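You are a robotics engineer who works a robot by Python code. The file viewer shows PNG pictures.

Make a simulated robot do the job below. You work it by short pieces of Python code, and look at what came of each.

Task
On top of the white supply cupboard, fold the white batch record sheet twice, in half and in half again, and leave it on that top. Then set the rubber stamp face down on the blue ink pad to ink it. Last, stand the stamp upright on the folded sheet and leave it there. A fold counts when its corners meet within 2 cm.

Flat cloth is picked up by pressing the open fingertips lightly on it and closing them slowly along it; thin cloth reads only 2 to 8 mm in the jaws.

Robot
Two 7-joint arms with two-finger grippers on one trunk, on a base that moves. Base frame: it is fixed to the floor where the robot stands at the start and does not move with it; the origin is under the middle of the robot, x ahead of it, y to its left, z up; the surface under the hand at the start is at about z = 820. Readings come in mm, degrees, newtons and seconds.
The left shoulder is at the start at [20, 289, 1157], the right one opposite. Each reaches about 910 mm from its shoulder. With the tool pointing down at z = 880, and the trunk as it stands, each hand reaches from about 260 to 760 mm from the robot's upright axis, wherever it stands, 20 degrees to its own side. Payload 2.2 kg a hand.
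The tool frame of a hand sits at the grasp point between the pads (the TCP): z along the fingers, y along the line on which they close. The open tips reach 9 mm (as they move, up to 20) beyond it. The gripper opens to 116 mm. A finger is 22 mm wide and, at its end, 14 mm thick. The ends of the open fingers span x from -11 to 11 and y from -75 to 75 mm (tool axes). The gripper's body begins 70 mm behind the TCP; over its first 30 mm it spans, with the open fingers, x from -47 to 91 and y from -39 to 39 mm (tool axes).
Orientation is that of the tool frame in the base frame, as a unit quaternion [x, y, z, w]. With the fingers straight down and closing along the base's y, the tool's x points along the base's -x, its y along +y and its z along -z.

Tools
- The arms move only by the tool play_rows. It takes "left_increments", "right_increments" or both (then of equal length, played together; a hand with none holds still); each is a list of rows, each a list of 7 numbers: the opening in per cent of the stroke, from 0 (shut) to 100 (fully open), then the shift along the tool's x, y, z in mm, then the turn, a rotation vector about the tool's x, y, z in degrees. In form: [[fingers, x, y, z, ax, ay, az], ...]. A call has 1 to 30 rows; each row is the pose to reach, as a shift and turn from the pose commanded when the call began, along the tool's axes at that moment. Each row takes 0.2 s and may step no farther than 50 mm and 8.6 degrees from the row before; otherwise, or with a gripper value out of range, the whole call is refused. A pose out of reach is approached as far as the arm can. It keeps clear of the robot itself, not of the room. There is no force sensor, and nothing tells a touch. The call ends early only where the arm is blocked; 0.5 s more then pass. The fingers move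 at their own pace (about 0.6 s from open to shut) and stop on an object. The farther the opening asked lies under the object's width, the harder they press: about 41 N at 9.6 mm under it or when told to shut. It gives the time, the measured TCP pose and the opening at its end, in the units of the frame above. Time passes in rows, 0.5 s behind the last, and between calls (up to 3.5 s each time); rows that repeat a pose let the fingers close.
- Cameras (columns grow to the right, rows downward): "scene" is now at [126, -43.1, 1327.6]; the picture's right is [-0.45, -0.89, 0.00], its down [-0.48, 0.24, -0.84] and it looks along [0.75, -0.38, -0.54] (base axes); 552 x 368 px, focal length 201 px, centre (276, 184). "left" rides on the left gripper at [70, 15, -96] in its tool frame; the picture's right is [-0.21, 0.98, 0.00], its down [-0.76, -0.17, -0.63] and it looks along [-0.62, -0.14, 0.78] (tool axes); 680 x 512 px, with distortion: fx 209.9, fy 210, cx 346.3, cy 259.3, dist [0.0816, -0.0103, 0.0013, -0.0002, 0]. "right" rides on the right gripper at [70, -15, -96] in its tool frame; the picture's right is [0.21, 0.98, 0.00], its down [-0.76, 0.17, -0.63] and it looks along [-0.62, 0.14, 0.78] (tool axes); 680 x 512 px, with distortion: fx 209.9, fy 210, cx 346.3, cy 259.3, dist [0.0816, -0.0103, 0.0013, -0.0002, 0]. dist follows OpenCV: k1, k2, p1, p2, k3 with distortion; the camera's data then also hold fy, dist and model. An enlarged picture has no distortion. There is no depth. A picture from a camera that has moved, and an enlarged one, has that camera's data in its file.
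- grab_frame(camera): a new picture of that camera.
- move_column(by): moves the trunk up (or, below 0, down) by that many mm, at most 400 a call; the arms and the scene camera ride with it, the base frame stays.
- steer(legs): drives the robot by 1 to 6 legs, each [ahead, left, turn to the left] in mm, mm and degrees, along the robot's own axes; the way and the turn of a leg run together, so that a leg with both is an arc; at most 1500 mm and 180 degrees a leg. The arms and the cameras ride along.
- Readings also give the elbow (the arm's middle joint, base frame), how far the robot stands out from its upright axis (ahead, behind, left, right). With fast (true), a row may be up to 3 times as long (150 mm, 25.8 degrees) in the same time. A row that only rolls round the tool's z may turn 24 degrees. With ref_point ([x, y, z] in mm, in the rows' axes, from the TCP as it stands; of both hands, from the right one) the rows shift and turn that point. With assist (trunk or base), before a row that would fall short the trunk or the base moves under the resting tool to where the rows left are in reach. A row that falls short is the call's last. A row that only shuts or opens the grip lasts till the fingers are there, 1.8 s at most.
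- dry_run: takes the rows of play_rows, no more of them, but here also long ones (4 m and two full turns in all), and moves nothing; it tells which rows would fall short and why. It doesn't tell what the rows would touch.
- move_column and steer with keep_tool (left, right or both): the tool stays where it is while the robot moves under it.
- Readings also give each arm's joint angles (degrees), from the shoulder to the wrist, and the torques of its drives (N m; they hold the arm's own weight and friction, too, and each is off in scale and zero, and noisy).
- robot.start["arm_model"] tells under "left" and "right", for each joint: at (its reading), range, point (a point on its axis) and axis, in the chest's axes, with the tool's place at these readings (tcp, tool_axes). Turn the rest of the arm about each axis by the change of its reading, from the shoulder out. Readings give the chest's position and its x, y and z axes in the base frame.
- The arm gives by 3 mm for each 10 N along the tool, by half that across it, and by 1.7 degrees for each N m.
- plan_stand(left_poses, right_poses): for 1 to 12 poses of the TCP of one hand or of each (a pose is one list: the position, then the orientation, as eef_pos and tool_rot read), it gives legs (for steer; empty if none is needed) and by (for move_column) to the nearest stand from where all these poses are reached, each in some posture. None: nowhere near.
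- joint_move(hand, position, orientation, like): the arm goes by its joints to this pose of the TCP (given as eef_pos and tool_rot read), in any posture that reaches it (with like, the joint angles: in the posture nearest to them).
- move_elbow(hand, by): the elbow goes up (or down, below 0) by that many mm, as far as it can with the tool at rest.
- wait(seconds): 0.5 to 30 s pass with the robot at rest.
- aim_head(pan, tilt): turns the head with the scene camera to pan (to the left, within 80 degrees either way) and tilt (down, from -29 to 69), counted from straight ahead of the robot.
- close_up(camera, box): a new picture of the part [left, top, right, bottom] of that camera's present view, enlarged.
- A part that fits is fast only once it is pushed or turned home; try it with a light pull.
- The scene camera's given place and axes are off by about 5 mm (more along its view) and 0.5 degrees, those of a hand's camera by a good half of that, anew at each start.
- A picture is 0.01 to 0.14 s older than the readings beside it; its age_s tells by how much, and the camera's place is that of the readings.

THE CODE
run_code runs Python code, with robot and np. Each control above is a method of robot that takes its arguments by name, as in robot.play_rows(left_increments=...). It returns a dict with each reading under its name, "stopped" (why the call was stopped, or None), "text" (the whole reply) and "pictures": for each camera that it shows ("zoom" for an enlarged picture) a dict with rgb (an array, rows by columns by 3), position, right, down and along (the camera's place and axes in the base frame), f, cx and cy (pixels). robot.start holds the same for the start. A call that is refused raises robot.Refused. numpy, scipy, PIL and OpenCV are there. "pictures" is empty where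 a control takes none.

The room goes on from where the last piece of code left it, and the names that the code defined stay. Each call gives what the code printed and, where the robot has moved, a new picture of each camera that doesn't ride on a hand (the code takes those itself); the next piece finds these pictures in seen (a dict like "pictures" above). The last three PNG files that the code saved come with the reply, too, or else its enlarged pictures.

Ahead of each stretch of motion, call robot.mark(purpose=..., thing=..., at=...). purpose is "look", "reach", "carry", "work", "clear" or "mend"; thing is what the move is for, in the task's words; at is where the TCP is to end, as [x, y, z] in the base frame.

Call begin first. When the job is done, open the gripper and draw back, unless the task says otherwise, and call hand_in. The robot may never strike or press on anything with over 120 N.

Request:
begin()

```text
The code runs in /workdir/runs/start0.
clock: 0.0
left_eef_pos: [525.4, 122.5, 1072.3]
left_tool_rot: [0.001, 1.0, -0.001, 0.0]
left_finger_gap: 114.3
left_joint angles: [146.0, -5.5, 20.5, 89.4, -8.4, -56.9, 24.6]
left_joint torques: [22.91, 4.1, -0.94, -10.45, -0.05, 0.0, -0.22]
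left_elbow: [244.5, 242.3, 1440.3]
right_eef_pos: [401.0, -253.0, 995.9]
right_tool_rot: [0.0, 1.0, 0.0, 0.0]
right_finger_gap: 114.4
right_joint angles: [155.2, 5.6, 9.9, 124.7, -17.2, -32.6, 21.3]
right_joint torques: [15.28, 0.6, 1.12, -5.42, -0.08, 0.22, 0.09]
right_elbow: [200.1, -318.3, 1473.7]
trunk travel left (down, up): [-300.0, 190.0]
robot x, y, heading: [3.2, 1.9, -0.0]
stands out: [580.0, 298.0, 350.0, 378.0]
chest position: [4.2, -0.5, 1154.8]
chest axes: [[1.0, 0.0, -0.0038], [0.0, 1.0, 0.0008], [0.0038, -0.0008, 1.0]]
head pan, tilt: [-26.9, 32.4]
at 0 s; pictures: scene
```

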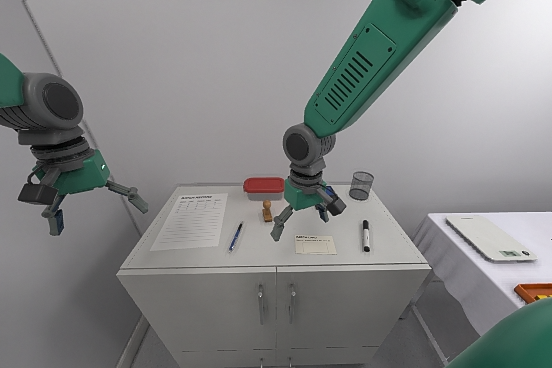

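```python
import json
from PIL import Image
print({k:(v if k not in ('pictures',) else None) for k,v in robot.start.items()})
p=robot.start['pictures']['scene']
print({k:v for k,v in p.items() if k!='rgb'})
r=robot.close_up(camera='scene',box=[110,160,440,290])
Image.fromarray(r['pictures']['zoom']['rgb']).save('z.png')
print({k:v for k,v in r['pictures']['zoom'].items() if k!='rgb'}, r['pictures']['zoom']['rgb'].shape)
for c in ('left','right'):
    r=robot.grab_frame(camera=c)
    Image.fromarray(r['pictures'][c]['rgb']).save(c+'.png')
    print({k:v for k,v in r['pictures'][c].items() if k!='rgb'})
```

```text
{'stopped': None, 'text': 'clock: 0.0\nleft_eef_pos: [525.4, 122.5, 1072.3]\nleft_tool_rot: [0.001, 1.0, -0.001, 0.0]\nleft_finger_gap: 114.3\nleft_joint angles: [146.0, -5.5, 20.5, 89.4, -8.4, -56.9, 24.6]\nleft_joint torques: [22.91, 4.1, -0.94, -10.45, -0.05, 0.0, -0.22]\nleft_elbow: [244.5, 242.3, 1440.3]\nright_eef_pos: [401.0, -253.0, 995.9]\nright_tool_rot: [0.0, 1.0, 0.0, 0.0]\nright_finger_gap: 114.4\nright_joint angles: [155.2, 5.6, 9.9, 124.7, -17.2, -32.6, 21.3]\nright_joint torques: [15.28, 0.6, 1.12, -5.42, -0.08, 0.22, 0.09]\nright_elbow: [200.1, -318.3, 1473.7]\ntrunk travel left (down, up): [-300.0, 190.0]\nrobot x, y, heading: [3.2, 1.9, -0.0]\nstands out: [580.0, 298.0, 350.0, 378.0]\nchest position: [4.2, -0.5, 1154.8]\nchest axes: [[1.0, 0.0, -0.0038], [0.0, 1.0, 0.0008], [0.0038, -0.0008, 1.0]]\nhead pan, tilt: [-26.9, 32.4]', 'clock': 0.0, 'left_eef_pos': [525.4, 122.5, 1072.3], 'left_tool_rot': [0.001, 1.0, -0.001, 0.0], 'left_finger_gap': 114.3, 'left_joint angles': [146.0, -5.5, 20.5, 89.4, -8.4, -56.9, 24.6], 'left_joint torques': [22.91, 4.1, -0.94, -10.45, -0.05, 0.0, -0.22], 'left_elbow': [244.5, 242.3, 1440.3], 'right_eef_pos': [401.0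, -253.0, 995.9], 'right_tool_rot': [0.0, 1.0, 0.0, 0.0], 'right_finger_gap': 114.4, 'right_joint angles': [155.2, 5.6, 9.9, 124.7, -17.2, -32.6, 21.3], 'right_joint torques': [15.28, 0.6, 1.12, -5.42, -0.08, 0.22, 0.09], 'right_elbow': [200.1, -318.3, 1473.7], 'trunk travel left (down, up)': [-300.0, 190.0], 'robot x, y, heading': [3.2, 1.9, -0.0], 'stands out': [580.0, 298.0, 350.0, 378.0], 'chest position': [4.2, -0.5, 1154.8], 'chest axes': [[1.0, 0.0, -0.0038], [0.0, 1.0, 0.0008], [0.0038, -0.0008, 1.0]], 'head pan, tilt': [-26.9, 32.4], 'pictures': None, 'arm_model': {'left': {'at': [145.99, -5.46, 20.47, 89.43, -8.43, -56.92, 24.61], 'range': [[-66.0, 170.0], [-23.0, 147.0], [-147.0, 147.0], [2.0, 144.0], [-164.0, 164.0], [-115.0, 115.0], [-172.0, 172.0]], 'point': [[15.6, 216.6, 0.9], [15.6, 289.6, 0.9], [76.1, 279.2, 91.2], [240.9, 244.3, 284.9], [340.3, 203.9, 252.8], [515.2, 124.0, 129.4], [515.6, 124.0, 74.4]], 'axis': [[0.0, -1.0, 0.0008], [-0.831, 0.0005, 0.5562], [-0.5537, 0.0944, -0.8273], [0.3401, 0.9325, -0.1213], [-0.7655, 0.3494, 0.5402], [-0.4165, -0.9091, -0.0021], [-0.0069, 0.0009, 1.0]], 'slides': [False, False, False, False, False, False, False], 'tcp': [516.6, 123.9, -78.2], 'tool_axes': [[-1.0, 0.0, -0.0069], [0.0, 1.0, -0.0009], [0.0069, -0.0009, -1.0]]}, 'right': {'at': [155.24, 5.57, 9.87, 124.69, -17.18, -32.56, 21.27], 'range': [[-66.0, 170.0], [-23.0, 147.0], [-147.0, 147.0], [2.0, 144.0], [-164.0, 164.0], [-115.0, 115.0], [-172.0, 172.0]], 'point': [[15.6, -214.7, 1.3], [15.6, -287.6, 1.3], [60.7, -298.1, 100.2], [194.3, -317.4, 318.6], [275.5, -295.9, 244.6], [391.4, -251.3, 52.8], [391.8, -251.4, -2.2]], 'axis': [[0.0, -1.0, 0.0008], [0.9097, -0.0004, -0.4153], [0.4134, -0.0964, 0.9055], [-0.1162, 0.9807, 0.1574], [0.5073, 0.1949, -0.8395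], [0.3632, -0.9317, 0.0032], [0.0069, -0.0007, -1.0]], 'slides': [False, False, False, False, False, False, False], 'tcp': [392.9, -251.5, -154.8], 'tool_axes': [[-1.0, -0.0004, -0.0069], [-0.0004, 1.0, -0.0007], [0.0069, -0.0007, -1.0]]}}}
{'position': array([ 126. ,  -43.1, 1327.6]), 'right': array([-0.453 , -0.8915,  0.001 ]), 'down': array([-0.4805,  0.2433, -0.8426]), 'along': array([ 0.7509, -0.3822, -0.5386]), 'f': 201.4, 'cx': 276.0, 'cy': 184.0, 'age_s': 0.098}
{'position': array([ 126. ,  -43.1, 1327.6]), 'right': array([-0.453 , -0.8915,  0.001 ]), 'down': array([-0.4805,  0.2433, -0.8426]), 'along': array([ 0.7509, -0.3822, -0.5386]), 'f': 336.8, 'cx': 277.7, 'cy': 115.4, 'age_s': 0.098} (368, 552, 3)
{'position': array([ 456.5,  139.1, 1167.9]), 'right': array([2.148e-01, 9.767e-01, 7.000e-04]), 'down': array([ 0.7575, -0.167 ,  0.6312]), 'along': array([ 0.6166, -0.135 , -0.7756]), 'f': 209.9, 'cx': 346.3, 'cy': 259.3, 'fy': 210.0, 'dist': array([ 0.0816, -0.0103,  0.0013, -0.0002,  0.    ]), 'model': 'radial', 'age_s': 0.098}
{'position': array([ 329.7, -269.3, 1091.7]), 'right': array([-2.154e-01,  9.765e-01, -1.000e-04]), 'down': array([0.7569, 0.167 , 0.6318]), 'along': array([ 0.617 ,  0.136 , -0.7751]), 'f': 209.9, 'cx': 346.3, 'cy': 259.3, 'fy': 210.0, 'dist': array([ 0.0816, -0.0103,  0.0013, -0.0002,  0.    ]), 'model': 'radial', 'age_s': 0.077}
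at 0 s; pictures: z.png, left.png, right.png
```

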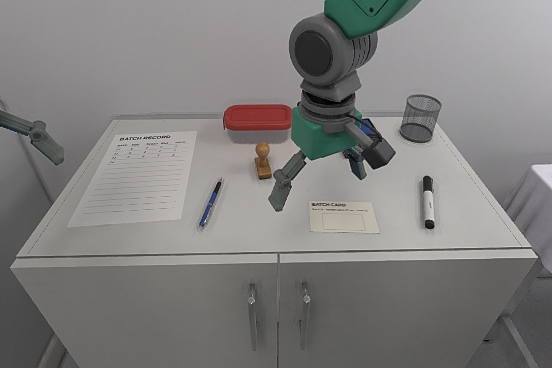

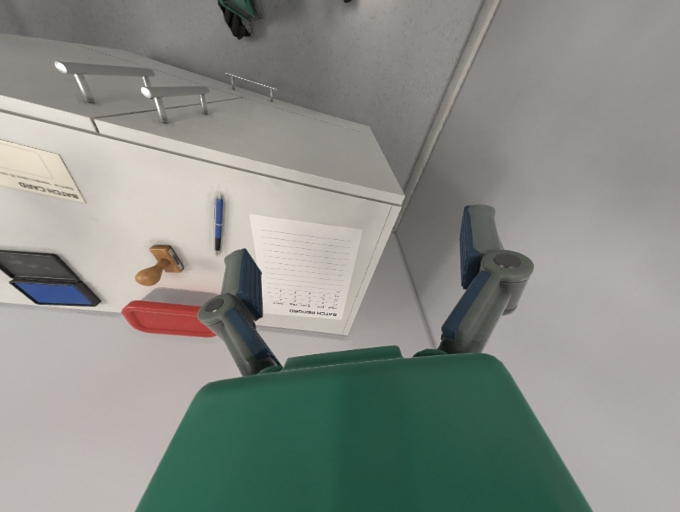

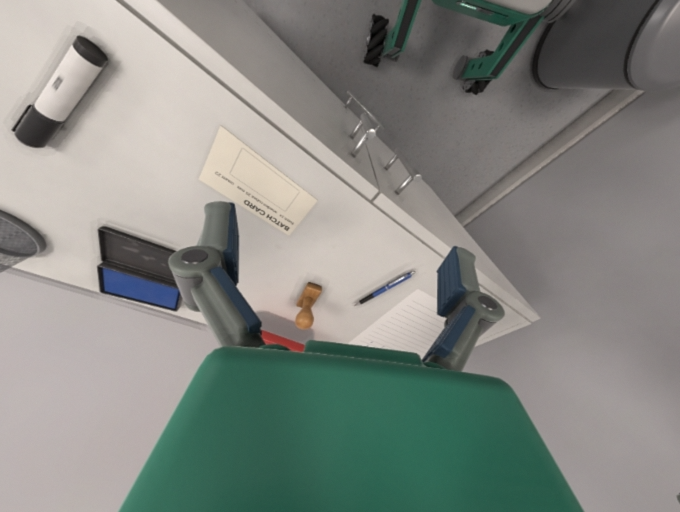

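```python
import cv2
from scipy.spatial.transform import Rotation as Rot
def ray(p,u,v):
    if 'dist' in p and p.get('dist') is not None:
        K=np.array([[p['f'],0,p['cx']],[0,p.get('fy',p['f']),p['cy']],[0,0,1]])
        x,y=cv2.undistortPointsIter(np.array([[[u,v]]],float),K,np.array(p['dist'],float),None,None,(3,100,1e-9))[0,0]
    else:
        x,y=(u-p['cx'])/p['f'],(v-p['cy'])/p['f']
    d=np.array(p['along'])+x*np.array(p['right'])+y*np.array(p['down'])
    return np.array(p['position'],float),d/np.linalg.norm(d)
def hit(p,u,v,z=820):
    o,d=ray(p,u,v); return o+d*(z-o[2])/d[2]
def proj(p,X):
    X=np.array(X,float)-p['position']
    c=np.array([X@p['right'],X@p['down'],X@p['along']])
    if 'dist' in p and p.get('dist') is not None:
        K=np.array([[p['f'],0,p['cx']],[0,p.get('fy',p['f']),p['cy']],[0,0,1]])
        return cv2.projectPoints(c[None],np.zeros(3),np.zeros(3),K,np.array(p['dist'],float))[0][0,0]
    return np.array([p['cx']+p['f']*c[0]/c[2],p['cy']+p['f']*c[1]/c[2]])
def tri(obs):
    A=np.zeros((3,3));b=np.zeros(3);rs=[]
    for p,u,v in obs:
        o,d=ray(p,u,v);M=np.eye(3)-np.outer(d,d);A+=M;b+=M@o;rs.append((o,M))
    X=np.linalg.solve(A,b)
    return X,[round(float(np.linalg.norm(M@(X-o))),1) for o,M in rs]
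def zoom(cam,box,name=None,up=1):
    r=robot.close_up(camera=cam,box=list(box)); p=r['pictures']['zoom']
    if name:
        im=Image.fromarray(p['rgb'])
        if up!=1: im=im.resize((im.width*up,im.height*up),Image.LANCZOS)
        im.save(name)
    return p
np.set_printoptions(precision=1,suppress=True)
zs=zoom('scene',[140,180,250,260],'a.png',2)
zl=zoom('left',[225,190,385,340],'b.png',1)
zr=zoom('right',[70,170,350,350],'c.png',1)
for z in (zs,zl,zr): print({k:v for k,v in z.items() if k!='rgb'},z['rgb'].shape)
```

```text
{'position': array([ 126. ,  -43.1, 1327.6]), 'right': array([-0.5, -0.9,  0. ]), 'down': array([-0.5,  0.2, -0.8]), 'along': array([ 0.8, -0.4, -0.5]), 'f': 926.2, 'cx': 648.6, 'cy': 18.4, 'age_s': 0.098} (368, 552, 3)
{'position': array([ 456.5,  139.1, 1167.9]), 'right': array([0.2, 1. , 0. ]), 'down': array([ 0.8, -0.2,  0.6]), 'along': array([ 0.6, -0.1, -0.8]), 'f': 727.9, 'cx': 478.1, 'cy': 237.8, 'age_s': 0.098} (513, 680, 3)
{'position': array([ 329.7, -269.3, 1091.7]), 'right': array([-0.2,  1. , -0. ]), 'down': array([0.8, 0.2, 0.6]), 'along': array([ 0.6,  0.1, -0.8]), 'f': 558.5, 'cx': 670.1, 'cy': 255.1, 'age_s': 0.077} (513, 680, 3)
at 0 s; pictures: a.png, b.png, c.png
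```

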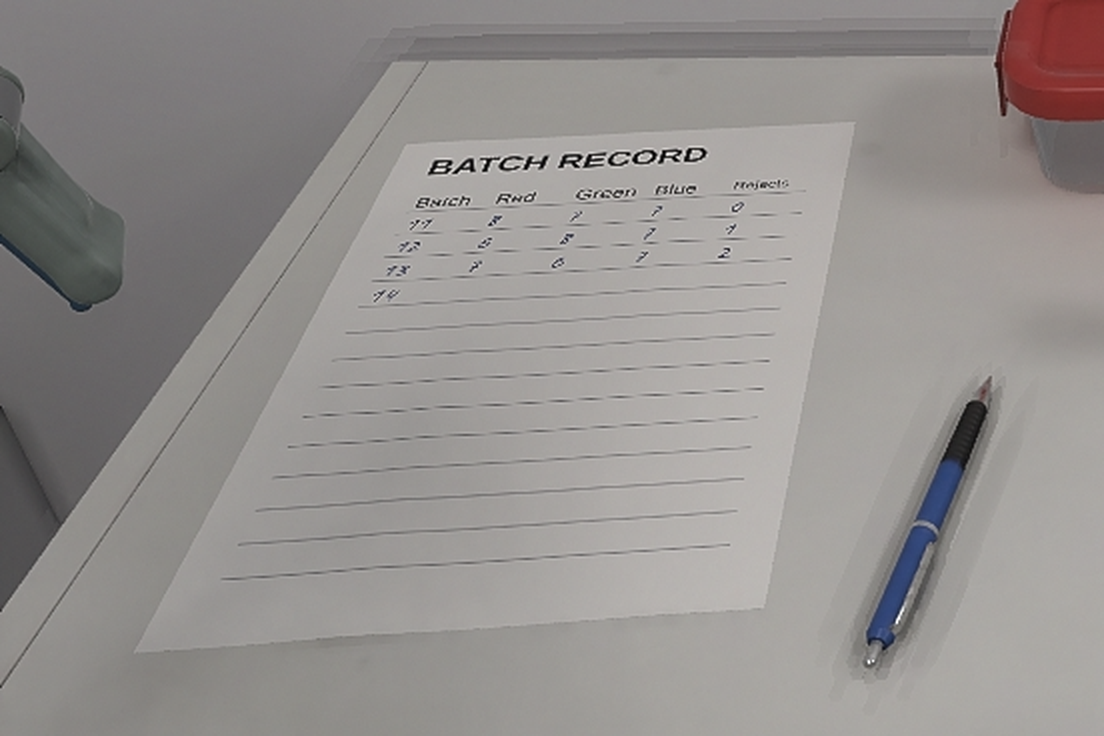

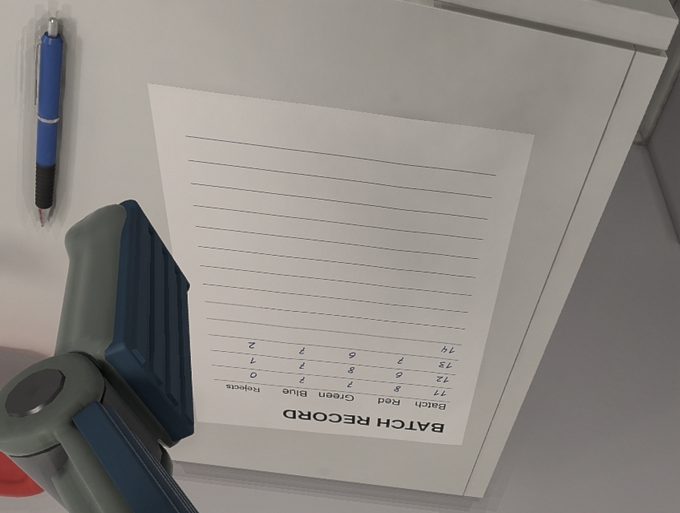

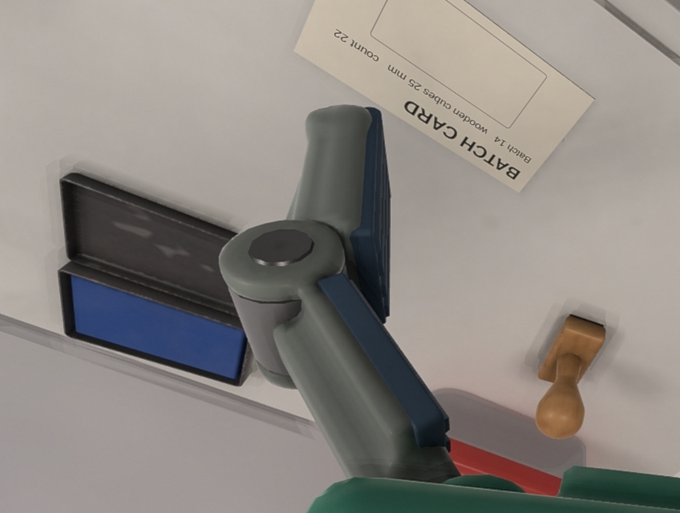

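```python
cs={'NL':(134/2,653/2),'NR':(765/2,607/2),'FR':(855/2,122/2),'FL':(405/2,144/2)}
cl={'NL':(534,134),'NR':(148,84),'FL':(462,445)}
for k in cs:
    print(k,hit(zs,*cs[k]), hit(zl,*cl[k]) if k in cl else None, tri([(zs,*cs[k]),(zl,*cl[k])]) if k in cl else None)
S0=robot.start['pictures']['scene']
for n,uv in dict(FL=(178,185),NL=(119,272),NR=(430,265),FR=(368,183)).items(): print(n,hit(S0,*uv))
print('pen',tri([(zs,990/2,378/2),(zl,43,226)]),tri([(zs,871/2,665/2),(zl,53,18)]))
zs2=zoom('scene',[235,170,325,230],'a.png',2)
zl2=zoom('left',[110,230,210,305],'b.png',1)
zl3=zoom('left',[0,225,120,315],'c.png',1)
```

```text
NL [668.3 117.  820. ] [667.5 124.6 820. ] (array([675.8, 121.9, 810.3]), [3.0, 3.0])
NR [592.2 -75.6 820. ] [593.9 -68.5 820. ] (array([598.7, -75.3, 811.1]), [1.5, 1.5])
FR [ 861.5 -182.1  820. ] None None
FL [938.8   9.8 820. ] [939.6  19.9 820. ] (array([970.5,  12.2, 799. ]), [1.1, 1.1])
FL [1031.3    6.2  820. ]
NL [626.1 191.3 820. ]
NR [ 248.3 -602.4  820. ]
FR [ 645.4 -794.7  820. ]
pen (array([ 670.7, -183. ,  814.7]), [0.3, 0.3]) (array([ 553.1, -100.6,  816.6]), [1.7, 1.7])
at 0 s; pictures: a.png, b.png, c.png
```

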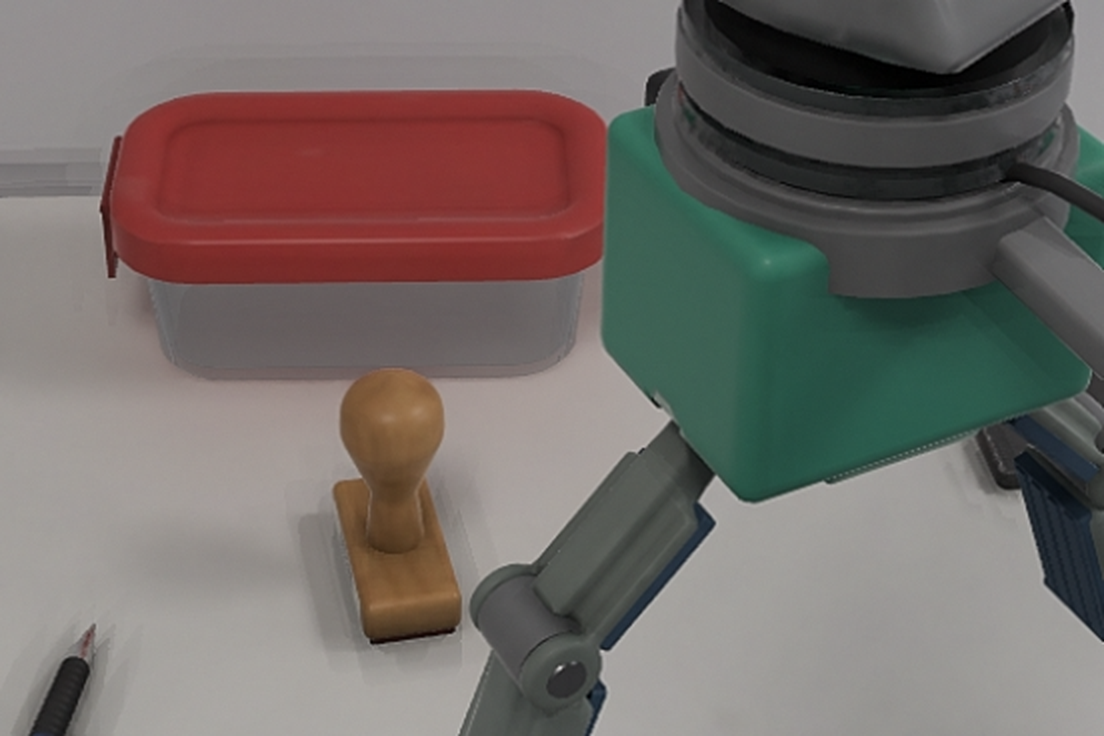

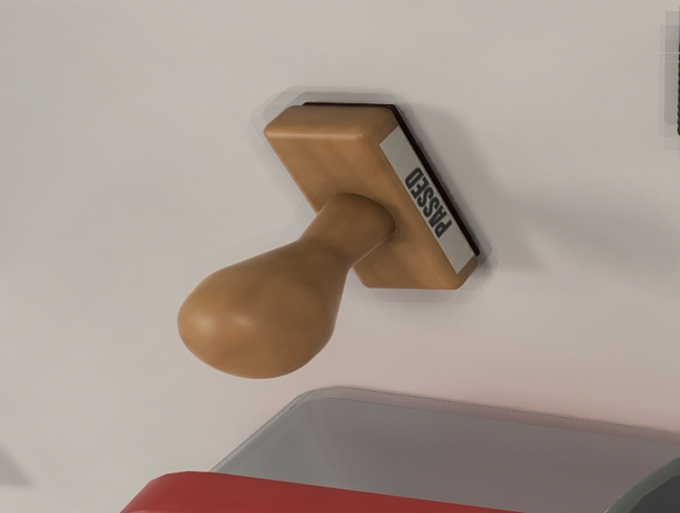

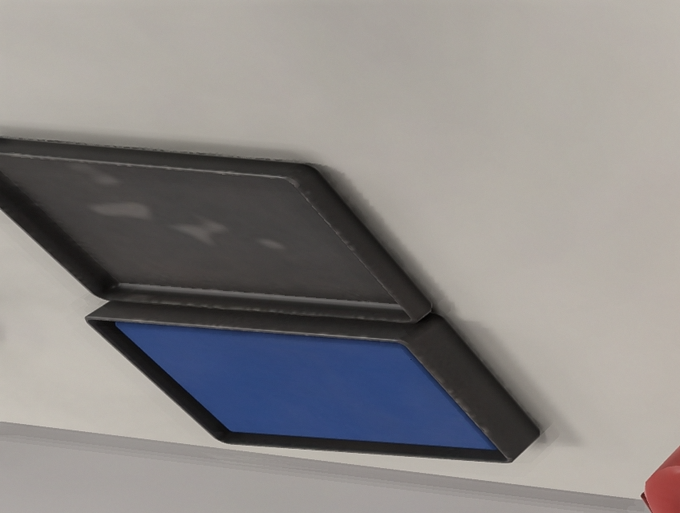

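```python
L0=robot.grab_frame(camera='left')['pictures']['left']; R0=robot.grab_frame(camera='right')['pictures']['right']
n0=np.array([.903,-.430]);t0=np.array([.430,.903])
def nt(X): return np.array([X[:2]@n0,X[:2]@t0,X[2]])
for uv in [(497,2),(450,110),(405,215)]: print('skirt L',nt(hit(L0,*uv,z=80)))
for uv in [(640,92),(550,152),(465,215)]: print('skirt R',nt(hit(R0,*uv,z=80)))
for uv in [(140,318),(120,365)]: print('skirt S',nt(hit(S0,*uv,z=80)))
# cupboard corners
print('door corner', tri([(L0,403,195),(R0,539,320),(S0,116,275)]))
print('door gap', tri([(L0,97,135),(R0,371,201),(S0,276,267)]))
# stamp knob
print('knob',tri([(zs2,392/2,418/2),(zl2,245,322),(zr,560,412)]))
# card corner
print('card',tri([(L0,85,203),(R0,289,234),(S0,295,236)]))
# pad corners
print('pad',tri([(zl3,222,441),(zr,66,334)]),tri([(zl3,508,461),(zr,240,385)]),tri([(zl3,86,318),(zr,59,272)]))
print('base', [nt(hit(R0,*uv,z=0)) for uv in [(372,66),(468,95)]], [hit(R0,*uv,z=0) for uv in [(372,66),(468,95)]])
z=zoom('right',[330,0,680,260],'a.png',1)
z=zoom('scene',[0,0,276,368],'b.png',2)
```

```text
skirt L [ 77.9 751.1  80. ]
skirt L [348.3 759.   80. ]
skirt L [824.8 773.5  80. ]
skirt R [-167.3  751.7   80. ]
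skirt R [ 85.2 720.4  80. ]
skirt R [451.6 708.7  80. ]
skirt S [701.1 765.7  80. ]
skirt S [496.4 750.3  80. ]
door corner (array([620.8, 201.1, 815.6]), [3.1, 0.4, 2.8])
door gap (array([ 446.1, -208.6,  812.7]), [2.7, 3.6, 2.1])
knob (array([ 650.6, -273.6,  874.9]), [0.9, 1.8, 2.7])
card (array([ 524.8, -319. ,  811.7]), [2.6, 2.3, 0.5])
pad (array([ 703.4, -619.4,  825.2]), [1.1, 1.1]) (array([ 737. , -514.5,  826.6]), [1.5, 1.5]) (array([ 636.9, -594.6,  827. ]), [0.4, 0.4])
base [array([325.4, -48.9,   0. ]), array([158.7, 309.8,   0. ])] [array([ 272.7, -184.1,    0. ]), array([276.5, 211.4,   0. ])]
at 0 s; pictures: a.png, b.png
```

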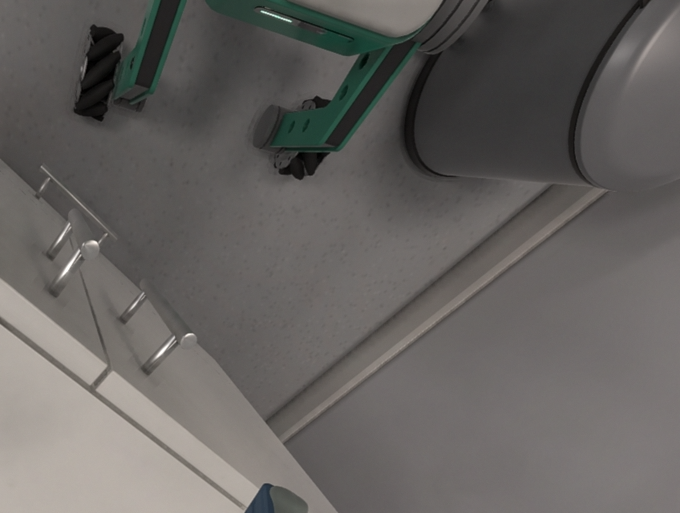

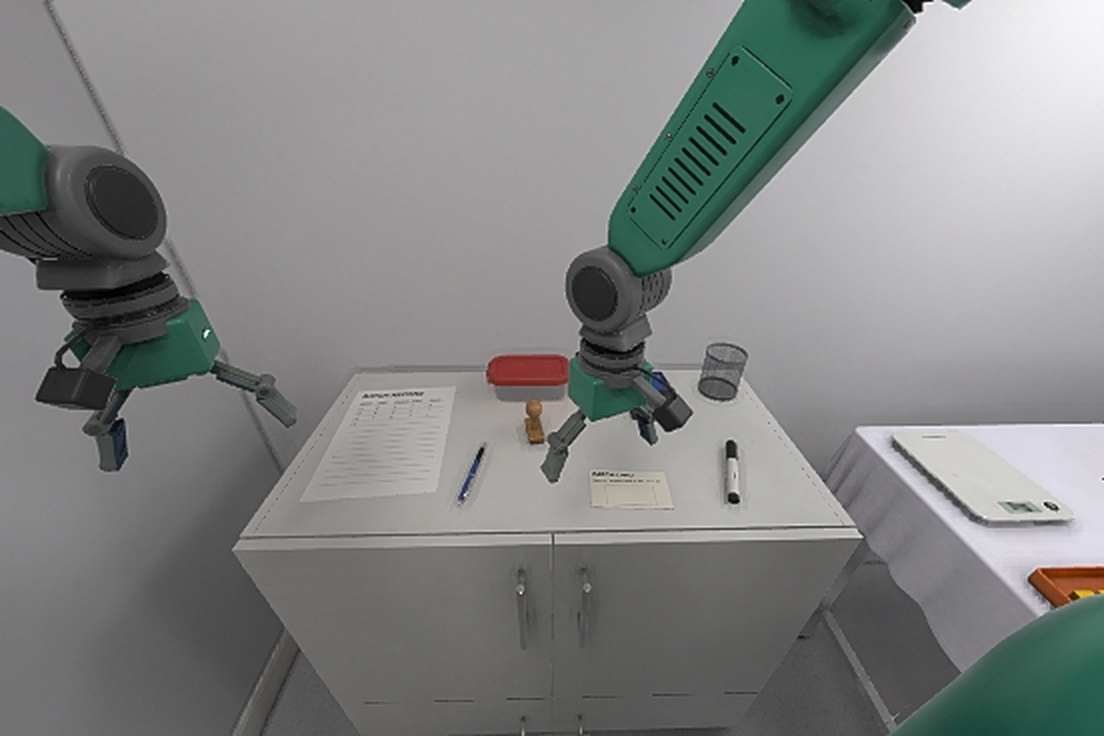

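```python
for uv in [(532,60),(537,85),(545,25),(560,90)]: print('bin foot',hit(R0,*uv,z=0),nt(hit(R0,*uv,z=0)))
for z_ in (250,300,400): print('bin top',z_,nt(hit(R0,626,60,z=z_)),nt(hit(R0,642,92,z=z_)))
for k in cs: print(k,hit(zs,*cs[k],z=812),nt(hit(zs,*cs[k],z=812)), hit(zl,*cl[k],z=812) if k in cl else None)
for uv in [(666,55),(483,497),(440,5)]: print('top edge',nt(hit(zl,*uv,z=812)))
print('front',[nt(hit(S0,*uv,z=812)) for uv in [(120,269),(276,266),(428,263),(116,275),(431,268)]])
print('leg tip',hit(z,0,0) if False else '', hit(R0,455,68,z=60),hit(R0,385,58,z=60))
print(robot.plan_stand(left_poses=[[690,90,830,0,1,0,0]],right_poses=[[620,-60,830,0,1,0,0]])['text'])
```

```text
bin foot [151.4 374.8   0. ] [-24.5 403.5   0. ]
bin foot [205.6 446.4   0. ] [ -6.3 491.5   0. ]
bin foot [ 74.2 350.5   0. ] [-83.8 348.4   0. ]
bin foot [203.6 541.4   0. ] [-49.  576.4   0. ]
bin top 250 [-66.9 490.  250. ] [-72.8 612.8 250. ]
bin top 300 [-38.3 454.9 300. ] [-43.9 570.4 300. ]
bin top 400 [ 18.7 384.6 400. ] [ 13.8 485.5 400. ]
NL [676.8 119.6 812. ] [559.8 399.  812. ] [672.4 124.2 812. ]
NR [599.5 -76.2 812. ] [574.1 189.  812. ] [597.1 -73.3 812. ]
FR [ 873.1 -184.3  812. ] [867.7 209.  812. ] None
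FL [951.6  10.6 812. ] [854.7 418.8 812. ] [950.7  17.2 812. ]
top edge [492.1 455.6 812. ]
top edge [922.6 458.9 812. ]
top edge [492.6 335.1 812. ]
front [array([498.2, 451.8, 812. ]), array([496.7,   5.4, 812. ]), array([ 495.6, -442.9,  812. ]), array([479.5, 451.2, 812. ]), array([ 479. , -440.6,  812. ])]
leg tip  [224.   97.3  60. ] [ 248.5 -150.8   60. ]
legs: [[150.0, 0.0, 0.0], [0.0, 0.0, -15.0]]
by: 0.0
at 0 s; pictures: scene
```

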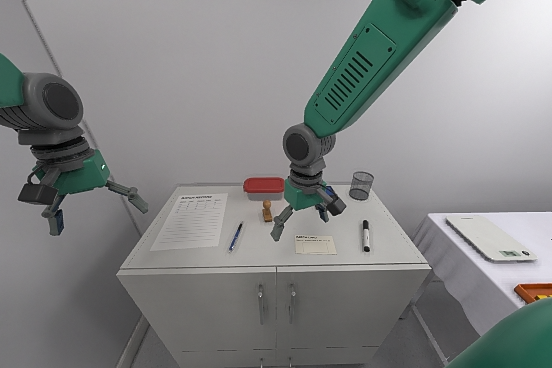

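```python
za=zoom('left',[190,0,370,120],'a.png',1)
zb=zoom('right',[340,0,560,130],'b.png',1)
print('low handle',nt(tri([(L0,227,74),(R0,347,93)])[0]),nt(tri([(L0,277,89),(R0,381,127)])[0]))
```

```text
low handle [436.8 -80.4 163.7] [434.3  80.5 144.9]
at 0 s; pictures: a.png, b.png
```

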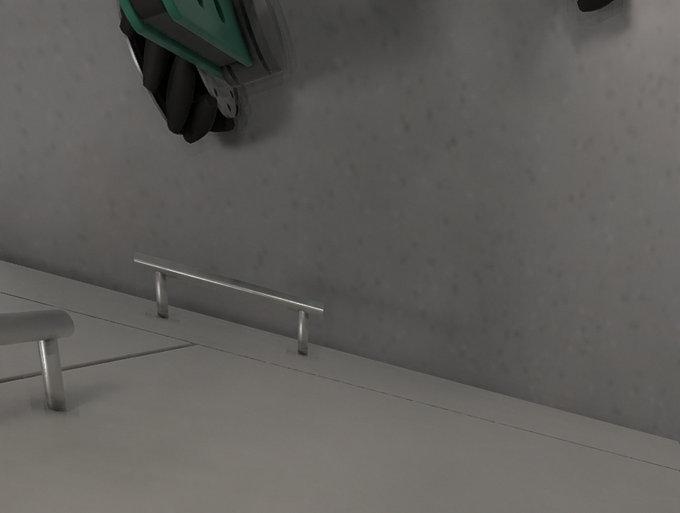

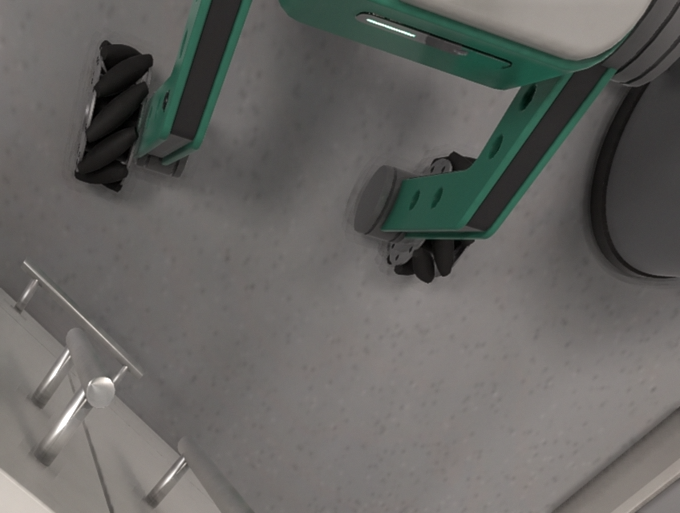

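```python
robot.mark(purpose='reach',thing='batch record sheet',at=[650,25,830])
r=robot.steer(legs=[[154,60,-21.4]])
print(r['text'])
r=robot.aim_head(pan=14,tilt=48)
print(r['text'])
ST=r
for c in ('left','right'):
    q=robot.grab_frame(camera=c); Image.fromarray(q['pictures'][c]['rgb']).save(c+'.png')
```

```text
clock: 7.2
left_eef_pos: [661.9, -5.1, 1072.6]
left_tool_rot: [0.147, 0.989, 0.001, -0.001]
left_finger_gap: 114.3
left_joint angles: [146.0, -5.5, 20.5, 89.4, -8.4, -57.0, 24.6]
left_joint torques: [23.52, 3.41, -0.35, -9.65, 0.13, 0.03, -0.28]
left_elbow: [433.3, 189.8, 1439.8]
right_eef_pos: [434.0, -328.1, 996.1]
right_tool_rot: [0.146, 0.989, 0.001, -0.001]
right_finger_gap: 114.4
right_joint angles: [155.3, 5.6, 9.9, 124.7, -17.1, -32.7, 21.2]
right_joint torques: [16.26, 0.14, 1.12, -5.2, -0.04, 0.15, 0.06]
right_elbow: [220.8, -335.1, 1472.9]
trunk travel left (down, up): [-300.0, 190.0]
robot x, y, heading: [124.4, 31.7, -16.8]
stands out: [581.0, 313.0, 351.0, 377.0]
chest position: [129.6, 27.9, 1155.0]
chest axes: [[0.9573, -0.289, -0.0044], [0.289, 0.9573, 0.0002], [0.0041, -0.0015, 1.0]]
head pan, tilt: [-26.9, 32.4]
stopped in leg 1: the robot was blocked; the commanded pose is now the measured one
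clock: 8.7
left_eef_pos: [662.1, -5.8, 1073.1]
left_tool_rot: [0.147, 0.989, 0.001, 0.0]
left_finger_gap: 114.3
left_joint angles: [146.0, -5.5, 20.5, 89.4, -8.4, -57.0, 24.6]
left_joint torques: [22.92, 3.5, -0.82, -10.1, -0.08, -0.06, -0.29]
left_elbow: [433.3, 189.8, 1439.8]
right_eef_pos: [435.6, -329.6, 996.9]
right_tool_rot: [0.146, 0.989, 0.001, -0.001]
right_finger_gap: 114.4
right_joint angles: [155.3, 5.6, 9.9, 124.7, -17.1, -32.7, 21.2]
right_joint torques: [15.37, 0.2, 0.95, -5.5, -0.04, 0.19, 0.06]
right_elbow: [222.5, -332.5, 1472.1]
trunk travel left (down, up): [-300.0, 190.0]
robot x, y, heading: [122.5, 29.7, -16.6]
stands out: [581.0, 313.0, 350.0, 378.0]
chest position: [128.8, 26.3, 1156.2]
chest axes: [[0.9574, -0.2888, -0.0039], [0.2888, 0.9574, 0.0007], [0.0036, -0.0019, 1.0]]
head pan, tilt: [14.1, 47.9]
at 9 s; pictures: scene, left.png, right.png
```

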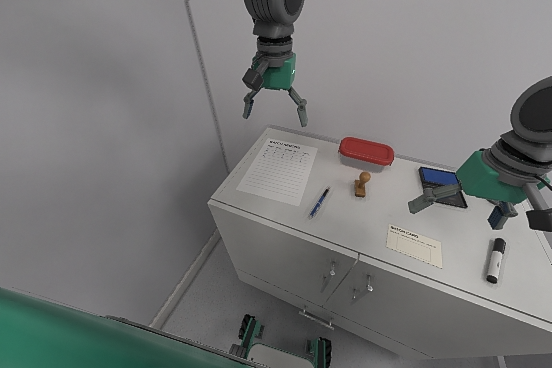

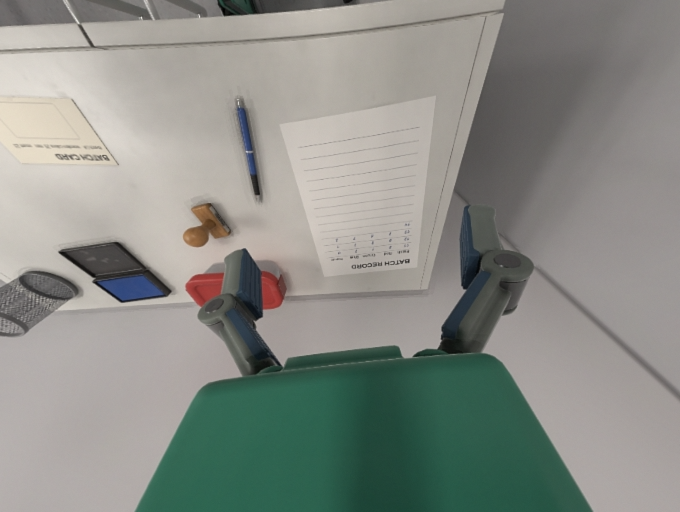

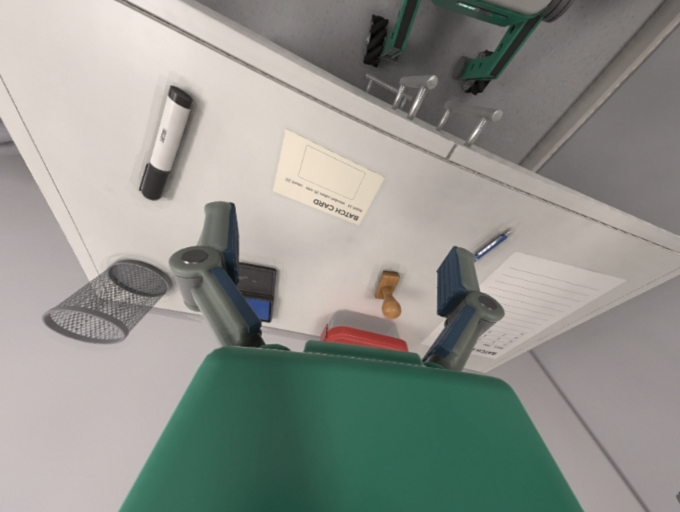

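```python
S1=seen['scene']
L1=robot.grab_frame(camera='left')['pictures']['left']; R1=robot.grab_frame(camera='right')['pictures']['right']
zb=zoom('right',[340,0,680,200],'b.png',1)
zS1=zoom('scene',[220,125,340,215])
Image.fromarray(zS1['rgb']).resize((1104,736),Image.LANCZOS).save('a.png')
robot.mark(purpose='look',thing='what blocked the base',at=[662,-6,1073])
r=robot.aim_head(pan=80,tilt=69)
```

```text
at 10 s; pictures: scene, b.png, a.png
```

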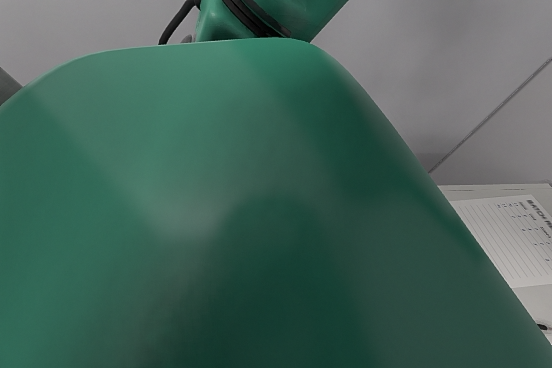

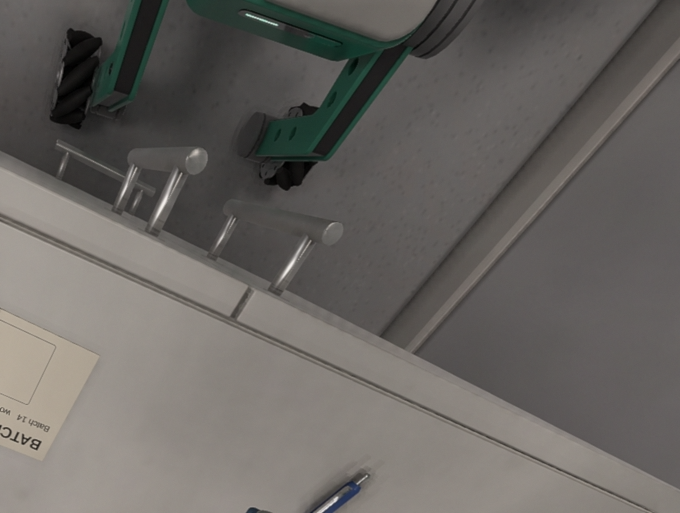

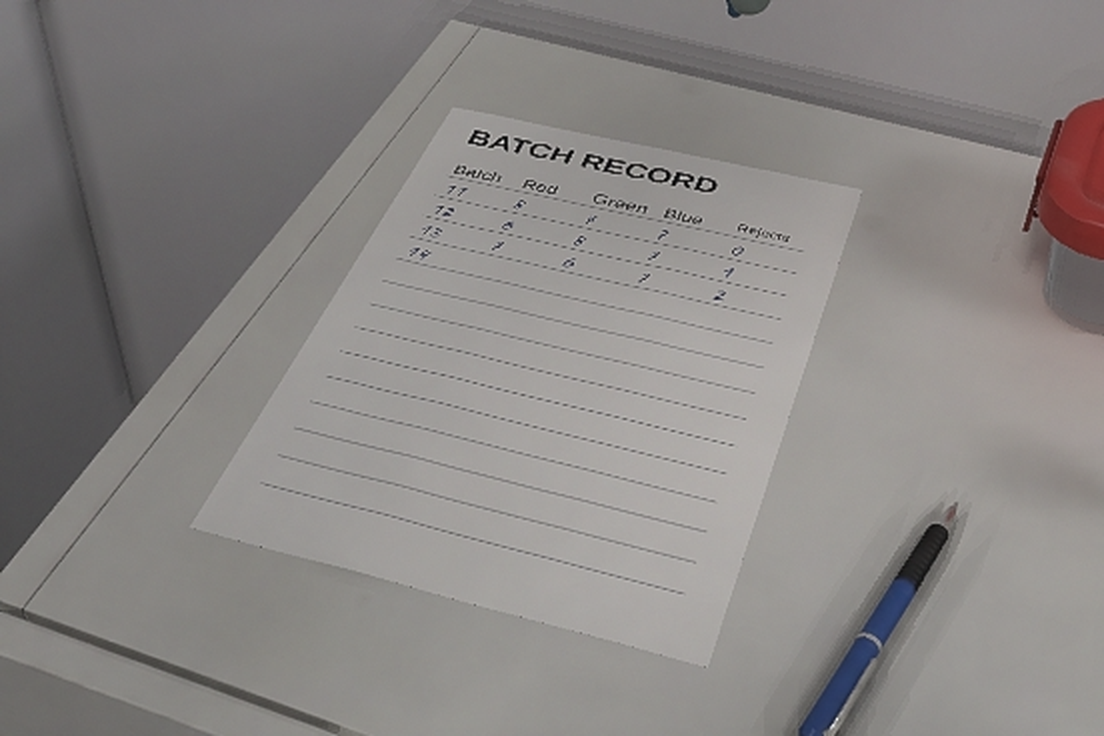

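```python
r=robot.aim_head(pan=6,tilt=48)
print('low handle',[nt(tri([(R0,a,b),(zb,c,d)])[0]) for a,b,c,d in [(347.5,92.5,57,143),(385.5,121,155,191)]])
print('wheel front',nt(hit(zb,72,127,z=76)))
zl1=zoom('left',[260,80,460,290],'a.png',1)
print(zl1['rgb'].shape)
zS1c={'NL':(191/2,527/2),'NR':(707/2,667/2),'FR':(862/2,190/2),'FL':(453/2,107/2)}
for k in cs: print(k,hit(zS1,*zS1c[k],z=812),tri([(zs,*cs[k]),(zS1,*zS1c[k])]))
```

```text
low handle [array([433.4, -81.5, 188.1]), array([419.4,  89.9, 132. ])]
wheel front [401.4 -61.1  76. ]
(513, 680, 3)
NL [670.6 120.7 812. ] (array([653.7, 114.5, 832.7]), [1.8, 1.8])
NR [594.1 -73.1 812. ] (array([589.6, -73.6, 820.8]), [2.4, 2.4])
FR [ 866.9 -181.1  812. ] (array([ 865.7, -181.8,  815.1]), [2.1, 2.1])
FL [943.5  12.4 812. ] (array([927.1,  10.7, 825.5]), [2.3, 2.3])
at 12 s; pictures: scene, a.png
```

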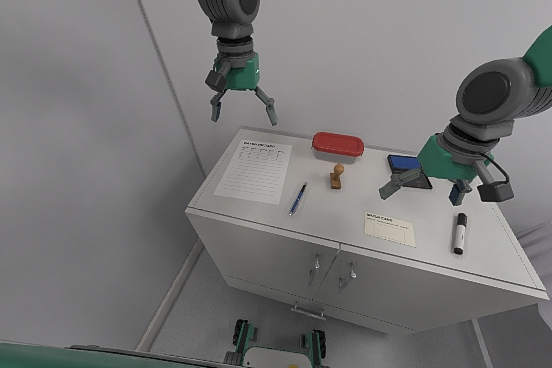

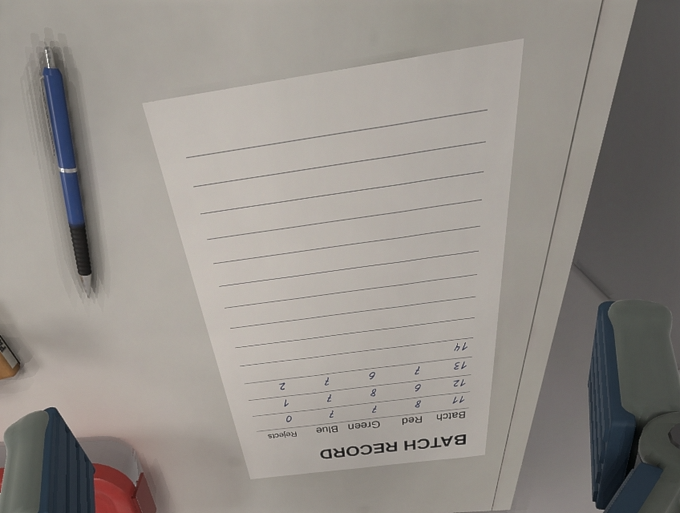

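```python
S2=seen['scene']
c1={'NR':(142.5,103),'NL':(524,38.5),'FL':(485,455.5),'FR':(250,479)}
for z_ in (808,812,816,820):
    P={k:hit(zl1,*v,z=z_) for k,v in c1.items()}
    print(z_,[round(np.linalg.norm(P[a]-P[b]),1) for a,b in [('NR','NL'),('FR','FL'),('NR','FR'),('NL','FL')]],P)
for k in cl: print(k,tri([(zl,*cl[k]),(zl1,*c1[k])]))
zr1=zoom('right',[400,220,660,390],'a.png',1)
z=zoom('left',[420,180,560,380],'b.png',1)
```

```text
808 [np.float64(214.7), np.float64(215.0), np.float64(302.7), np.float64(304.0)] {'NR': array([594.4, -74.4, 808. ]), 'NL': array([672. , 125.9, 808. ]), 'FL': array([955.4,  16. , 808. ]), 'FR': array([ 876.6, -184. ,  808. ])}
812 [np.float64(212.4), np.float64(212.6), np.float64(299.4), np.float64(300.6)] {'NR': array([594.4, -73.2, 812. ]), 'NL': array([671.2, 124.8, 812. ]), 'FL': array([951.5,  16.2, 812. ]), 'FR': array([ 873.5, -181.6,  812. ])}
816 [np.float64(210.0), np.float64(210.2), np.float64(296.0), np.float64(297.3)] {'NR': array([594.5, -72.1, 816. ]), 'NL': array([670.4, 123.7, 816. ]), 'FL': array([947.5,  16.3, 816. ]), 'FR': array([ 870.4, -179.2,  816. ])}
820 [np.float64(207.6), np.float64(207.8), np.float64(292.6), np.float64(293.9)] {'NR': array([594.6, -70.9, 820. ]), 'NL': array([669.6, 122.7, 820. ]), 'FL': array([943.6,  16.5, 820. ]), 'FR': array([ 867.4, -176.8,  820. ])}
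NL (array([670.7, 124.2, 814.6]), [0.1, 0.1])
NR (array([594.9, -71.3, 816.5]), [0.7, 0.7])
FL (array([954.4,  16.2, 809.2]), [0.1, 0.1])
at 12 s; pictures: a.png, b.png
```

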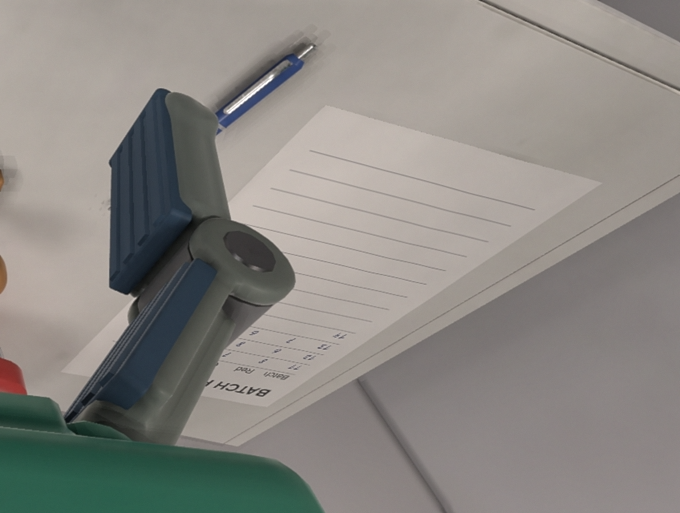

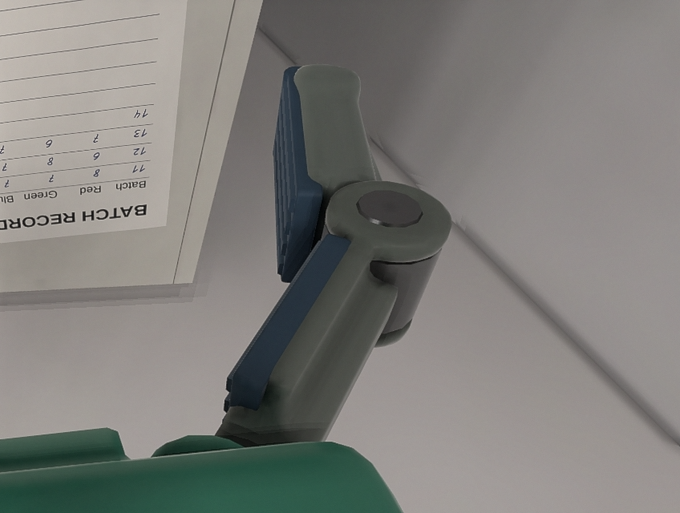

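```python
from scipy.spatial.transform import Slerp
ZT=816.
a_=np.radians(-21.2); U=np.array([np.cos(a_),np.sin(a_),0]); V=np.array([-np.sin(a_),np.cos(a_),0]); Z=np.array([0,0,1.])
def W(u,v,h): return u*U+v*V+(ZT+h)*Z
def uvh(X): X=np.array(X,float); return np.array([X@U,X@V,X[2]-ZT])
def D(u,v,h): return u*U+v*V+h*Z
def frame(zd,yd):
    z=np.array(zd,float); z/=np.linalg.norm(z); y=np.array(yd,float); y=y-z*(y@z); y/=np.linalg.norm(y)
    return Rot.from_matrix(np.c_[np.cross(y,z),y,z])
cmd={}; last={}
def sync(r,hands=('left','right')):
    for h in hands:
        g=cmd[h][2] if h in cmd else 100.
        cmd[h]=(np.array(r[h+'_eef_pos'],float),Rot.from_quat(r[h+'_tool_rot']),g)
r=robot.grab_frame(camera='left')
print(list(r.keys()))
def path(h,wps,vmax=35.,wmax=7.,ease=True,start=None,n=None,smooth=0):
    """wps: list of (pos,rot,grip); None keeps the one before. Gives absolute poses, one per row."""
    P=[start or cmd[h]]
    for w in wps: P.append(tuple(P[-1][i] if w[i] is None else w[i] for i in range(3)))
    c=[max(np.linalg.norm(np.array(b[0])-a[0])/vmax,np.degrees((a[1].inv()*b[1]).magnitude())/wmax,1e-3) for a,b in zip(P,P[1:])]
    s=np.r_[0,np.cumsum(c)]; T=s[-1]
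    if n is None: n=max(1,int(np.ceil(T+(1.5 if ease and T>1 else 0))))
    w=np.ones(n)
    if ease and n>=4: w[0]=w[-1]=.4; w[1]=w[-2]=.85
    ts=np.minimum(np.cumsum(w)/w.sum()*T,T)
    sl=Slerp(s,Rot.concatenate([p[1] for p in P])); pos=np.array([p[0] for p in P],float)
    out=[[np.array([np.interp(t,s,pos[:,i]) for i in range(3)]),sl(t),float(np.interp(t,s,[p[2] for p in P]))] for t in ts]
    for _ in range(smooth):
        q=[np.array(P[0][0])]+[o[0] for o in out]
        for i in range(len(out)-1): out[i][0]=(q[i]+2*q[i+1]+q[i+2])/4
    return [tuple(o) for o in out]
def rows(h,poses):
    p0,R0_,_=cmd[h]
    return [[float(np.clip(g,0,100))]+[float(x) for x in R0_.inv().apply(p-p0)]+[float(x) for x in np.degrees((R0_.inv()*R).as_rotvec())] for p,R,g in poses]
def show(r,hands):
    for h in hands:
        p=np.array(r[h+'_eef_pos']); R=Rot.from_quat(r[h+'_tool_rot'])
        print(h,'uvh',uvh(p),'err',uvh(p)-uvh(cmd[h][0]),'rot err %.1f'%np.degrees((cmd[h][1].inv()*R).magnitude()),'gap',r[h+'_finger_gap'],'elbow nt',nt(np.array(r[h+'_elbow'])),'q',r[h+'_joint angles'],'tau',r[h+'_joint torques'])
    print('chest',r['chest position'],'stopped',r['stopped'])
def play(left=None,right=None,quiet=False,**kw):
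    T={k:list(v) for k,v in (('left',left),('right',right)) if v}
    N=max(len(v) for v in T.values())
    for v in T.values(): v+= [v[-1]]*(N-len(v))
    for i in range(0,N,30):
        r=robot.play_rows(**{h+'_increments':rows(h,v[i:i+30]) for h,v in T.items()},**kw)
        for h,v in T.items(): cmd[h]=v[i:i+30][-1]
        last['r']=r
        if r['stopped']:
            print('STOPPED',r['text']); sync(r,T.keys()); break
    if not quiet: show(r,T.keys())
    return r
def dry(h,wps):
    P=[cmd[h]]
    for w in wps: P.append(tuple(P[-1][i] if w[i] is None else w[i] for i in range(3)))
    print(robot.dry_run(**{h+'_increments':rows(h,P[1:])})['text'])
def snap(c,name=None):
    p=robot.grab_frame(camera=c)['pictures'][c]
    if name: Image.fromarray(p['rgb']).save(name)
    return p
def pct(mm): return mm/116*100
sync({'left_eef_pos':[662.1,-5.8,1073.1],'left_tool_rot':[0.147,0.989,0.001,0.0],'right_eef_pos':[435.6,-329.6,996.9],'right_tool_rot':[0.146,0.989,0.001,-0.001]})
def RL(phi):  # left tool, phi below the forward horizontal, closing in the u-z plane
    f=np.radians(phi); return frame(D(np.cos(f),0,-np.sin(f)),D(np.sin(f),0,np.cos(f)))
for uv in [(486,13),(503,11),(300,37),(93,46),(300,12),(90,23)]: print(uv,uvh(hit(L1,*uv,z=816)))
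dry('left',[(W(680,253,20),RL(90),35),(W(564,253,20),None,None),(W(470,253,60),RL(50),None),(W(470,253,5),RL(25),None),(W(500,253,120),RL(60),None),(W(620,253,120),RL(90),None),(W(700,253,20),RL(100),None)])
```

```text
['stopped', 'text', 'taken', 'pictures']
(486, 13) [521.4 398.6   0. ]
(503, 11) [523.1 415.4   0. ]
(300, 37) [507.7 199.4   0. ]
(93, 46) [490.8 -29.4   0. ]
(300, 12) [491.1 204.5   0. ]
(90, 23) [475.4 -17.1   0. ]
left hand would fall short: row 6, 7 (row 6: the arm would meet the robot's body; short by 83.0 mm and 23.0 degrees; another posture of the arm reaches the last pose; with assist the robot looks for a place from which the rows are in reach)
at 12 s; pictures: scene
```

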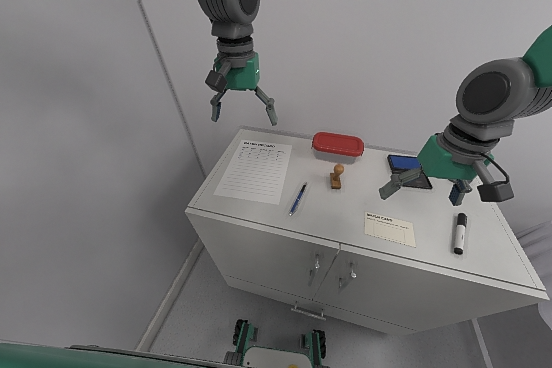

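```python
AM=robot.start['arm_model']
def fk(h,q):
    m=AM[h]; R=Rot.identity(); t=np.zeros(3); pts=[]
    for i in range(7):
        p=np.array(m['point'][i]); a=np.array(m['axis'][i]); a/=np.linalg.norm(a)
        pts.append(R.apply(p)+t)
        Ri=Rot.from_rotvec(a*np.radians(q[i]-m['at'][i]))
        t=R.apply(p-Ri.apply(p))+t; R=R*Ri
    return R.apply(m['tcp'])+t, R*Rot.from_matrix(np.array(m['tool_axes']).T), pts
CH=[np.array([128.8,26.3,1156.2]),Rot.from_matrix(np.array([[0.9574,-0.2888,-0.0039],[0.2888,0.9574,0.0007],[0.0036,-0.0019,1.0]]).T)]
from scipy.optimize import least_squares
def ik(h,p,R,q0,dz=0,w=0.02):
    pc=CH[1].inv().apply(p-CH[0]-dz*Z); Rc=CH[1].inv()*R; rg=np.array(AM[h]['range']); q0=np.clip(q0,rg[:,0]+.5,rg[:,1]-.5)
    def f(q):
        a,b,_=fk(h,q); return np.r_[a-pc,200*(b*Rc.inv()).as_rotvec(),w*(q-q0)]
    s=least_squares(f,q0,bounds=(rg[:,0],rg[:,1])); pts=fk(h,s.x)[2]
    return s.x,np.linalg.norm(s.fun[:6]),nt(CH[1].apply(pts[3])+CH[0]+dz*Z)
q=np.array([146.0,-5.5,20.5,89.4,-8.4,-57.0,24.6])
a,b,pts=fk('left',q); print(CH[1].apply(a)+CH[0],(CH[1]*b).as_quat())
for w in [(W(680,253,20),RL(90)),(W(564,253,20),RL(90)),(W(470,253,60),RL(50)),(W(470,253,5),RL(25)),(W(500,253,120),RL(60)),(W(620,253,120),RL(90)),(W(700,253,20),RL(100))]:
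    q,e,el=ik('left',*w,q); print(q,round(e,1),el)
for ph in (45,35,30):
    print(ph); dry('left',[(W(680,253,20),RL(90),35),(W(564,253,20),None,None),(W(470,253,60),RL(55),None),(W(480,253,5),RL(ph),None),(W(500,253,120),RL(60),None),(W(620,253,120),RL(90),None),(W(700,253,20),RL(100),None)])
```

```text
[ 658.5   -4.4 1076.2] [ 0.1  1.  -0.   0. ]
[110.4   1.5  28.5  74.  -39.1 -46.3 -55.8] 0.0 [ 424.6  415.4 1258.4]
[122.7  -1.   22.1 102.8 -41.  -27.9 -43.7] 0.0 [ 397.6  398.4 1329.4]
[ 107.5   22.4   45.   142.7 -148.   -77.8   41.8] 0.0 [ 390.9  535.2 1239.8]
[  99.5  -10.8   19.3  135.4 -164.  -103.3   81.6] 0.0 [ 440.2  343.7 1186.7]
[ 144.    -2.5   26.1  137.2 -134.5  -29.5   57.9] 0.0 [ 314.6  374.  1434.5]
[ 135.1  -23.     0.    93.  -155.7   42.4   83.8] 0.0 [ 353.8  266.2 1372.7]
[ 105.9  -19.6   -8.5   54.2 -162.6   62.4   91.4] 0.0 [ 430.5  302.8 1221.6]
45
every row is in reach
35
every row is in reach
30
left hand would fall short: row 6 (row 6: the arm would meet the robot's body; short by 83.0 mm and 23.0 degrees; another posture of the arm reaches the last pose; with assist the robot looks for a place from which the rows are in reach)
at 12 s; pictures: scene
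```

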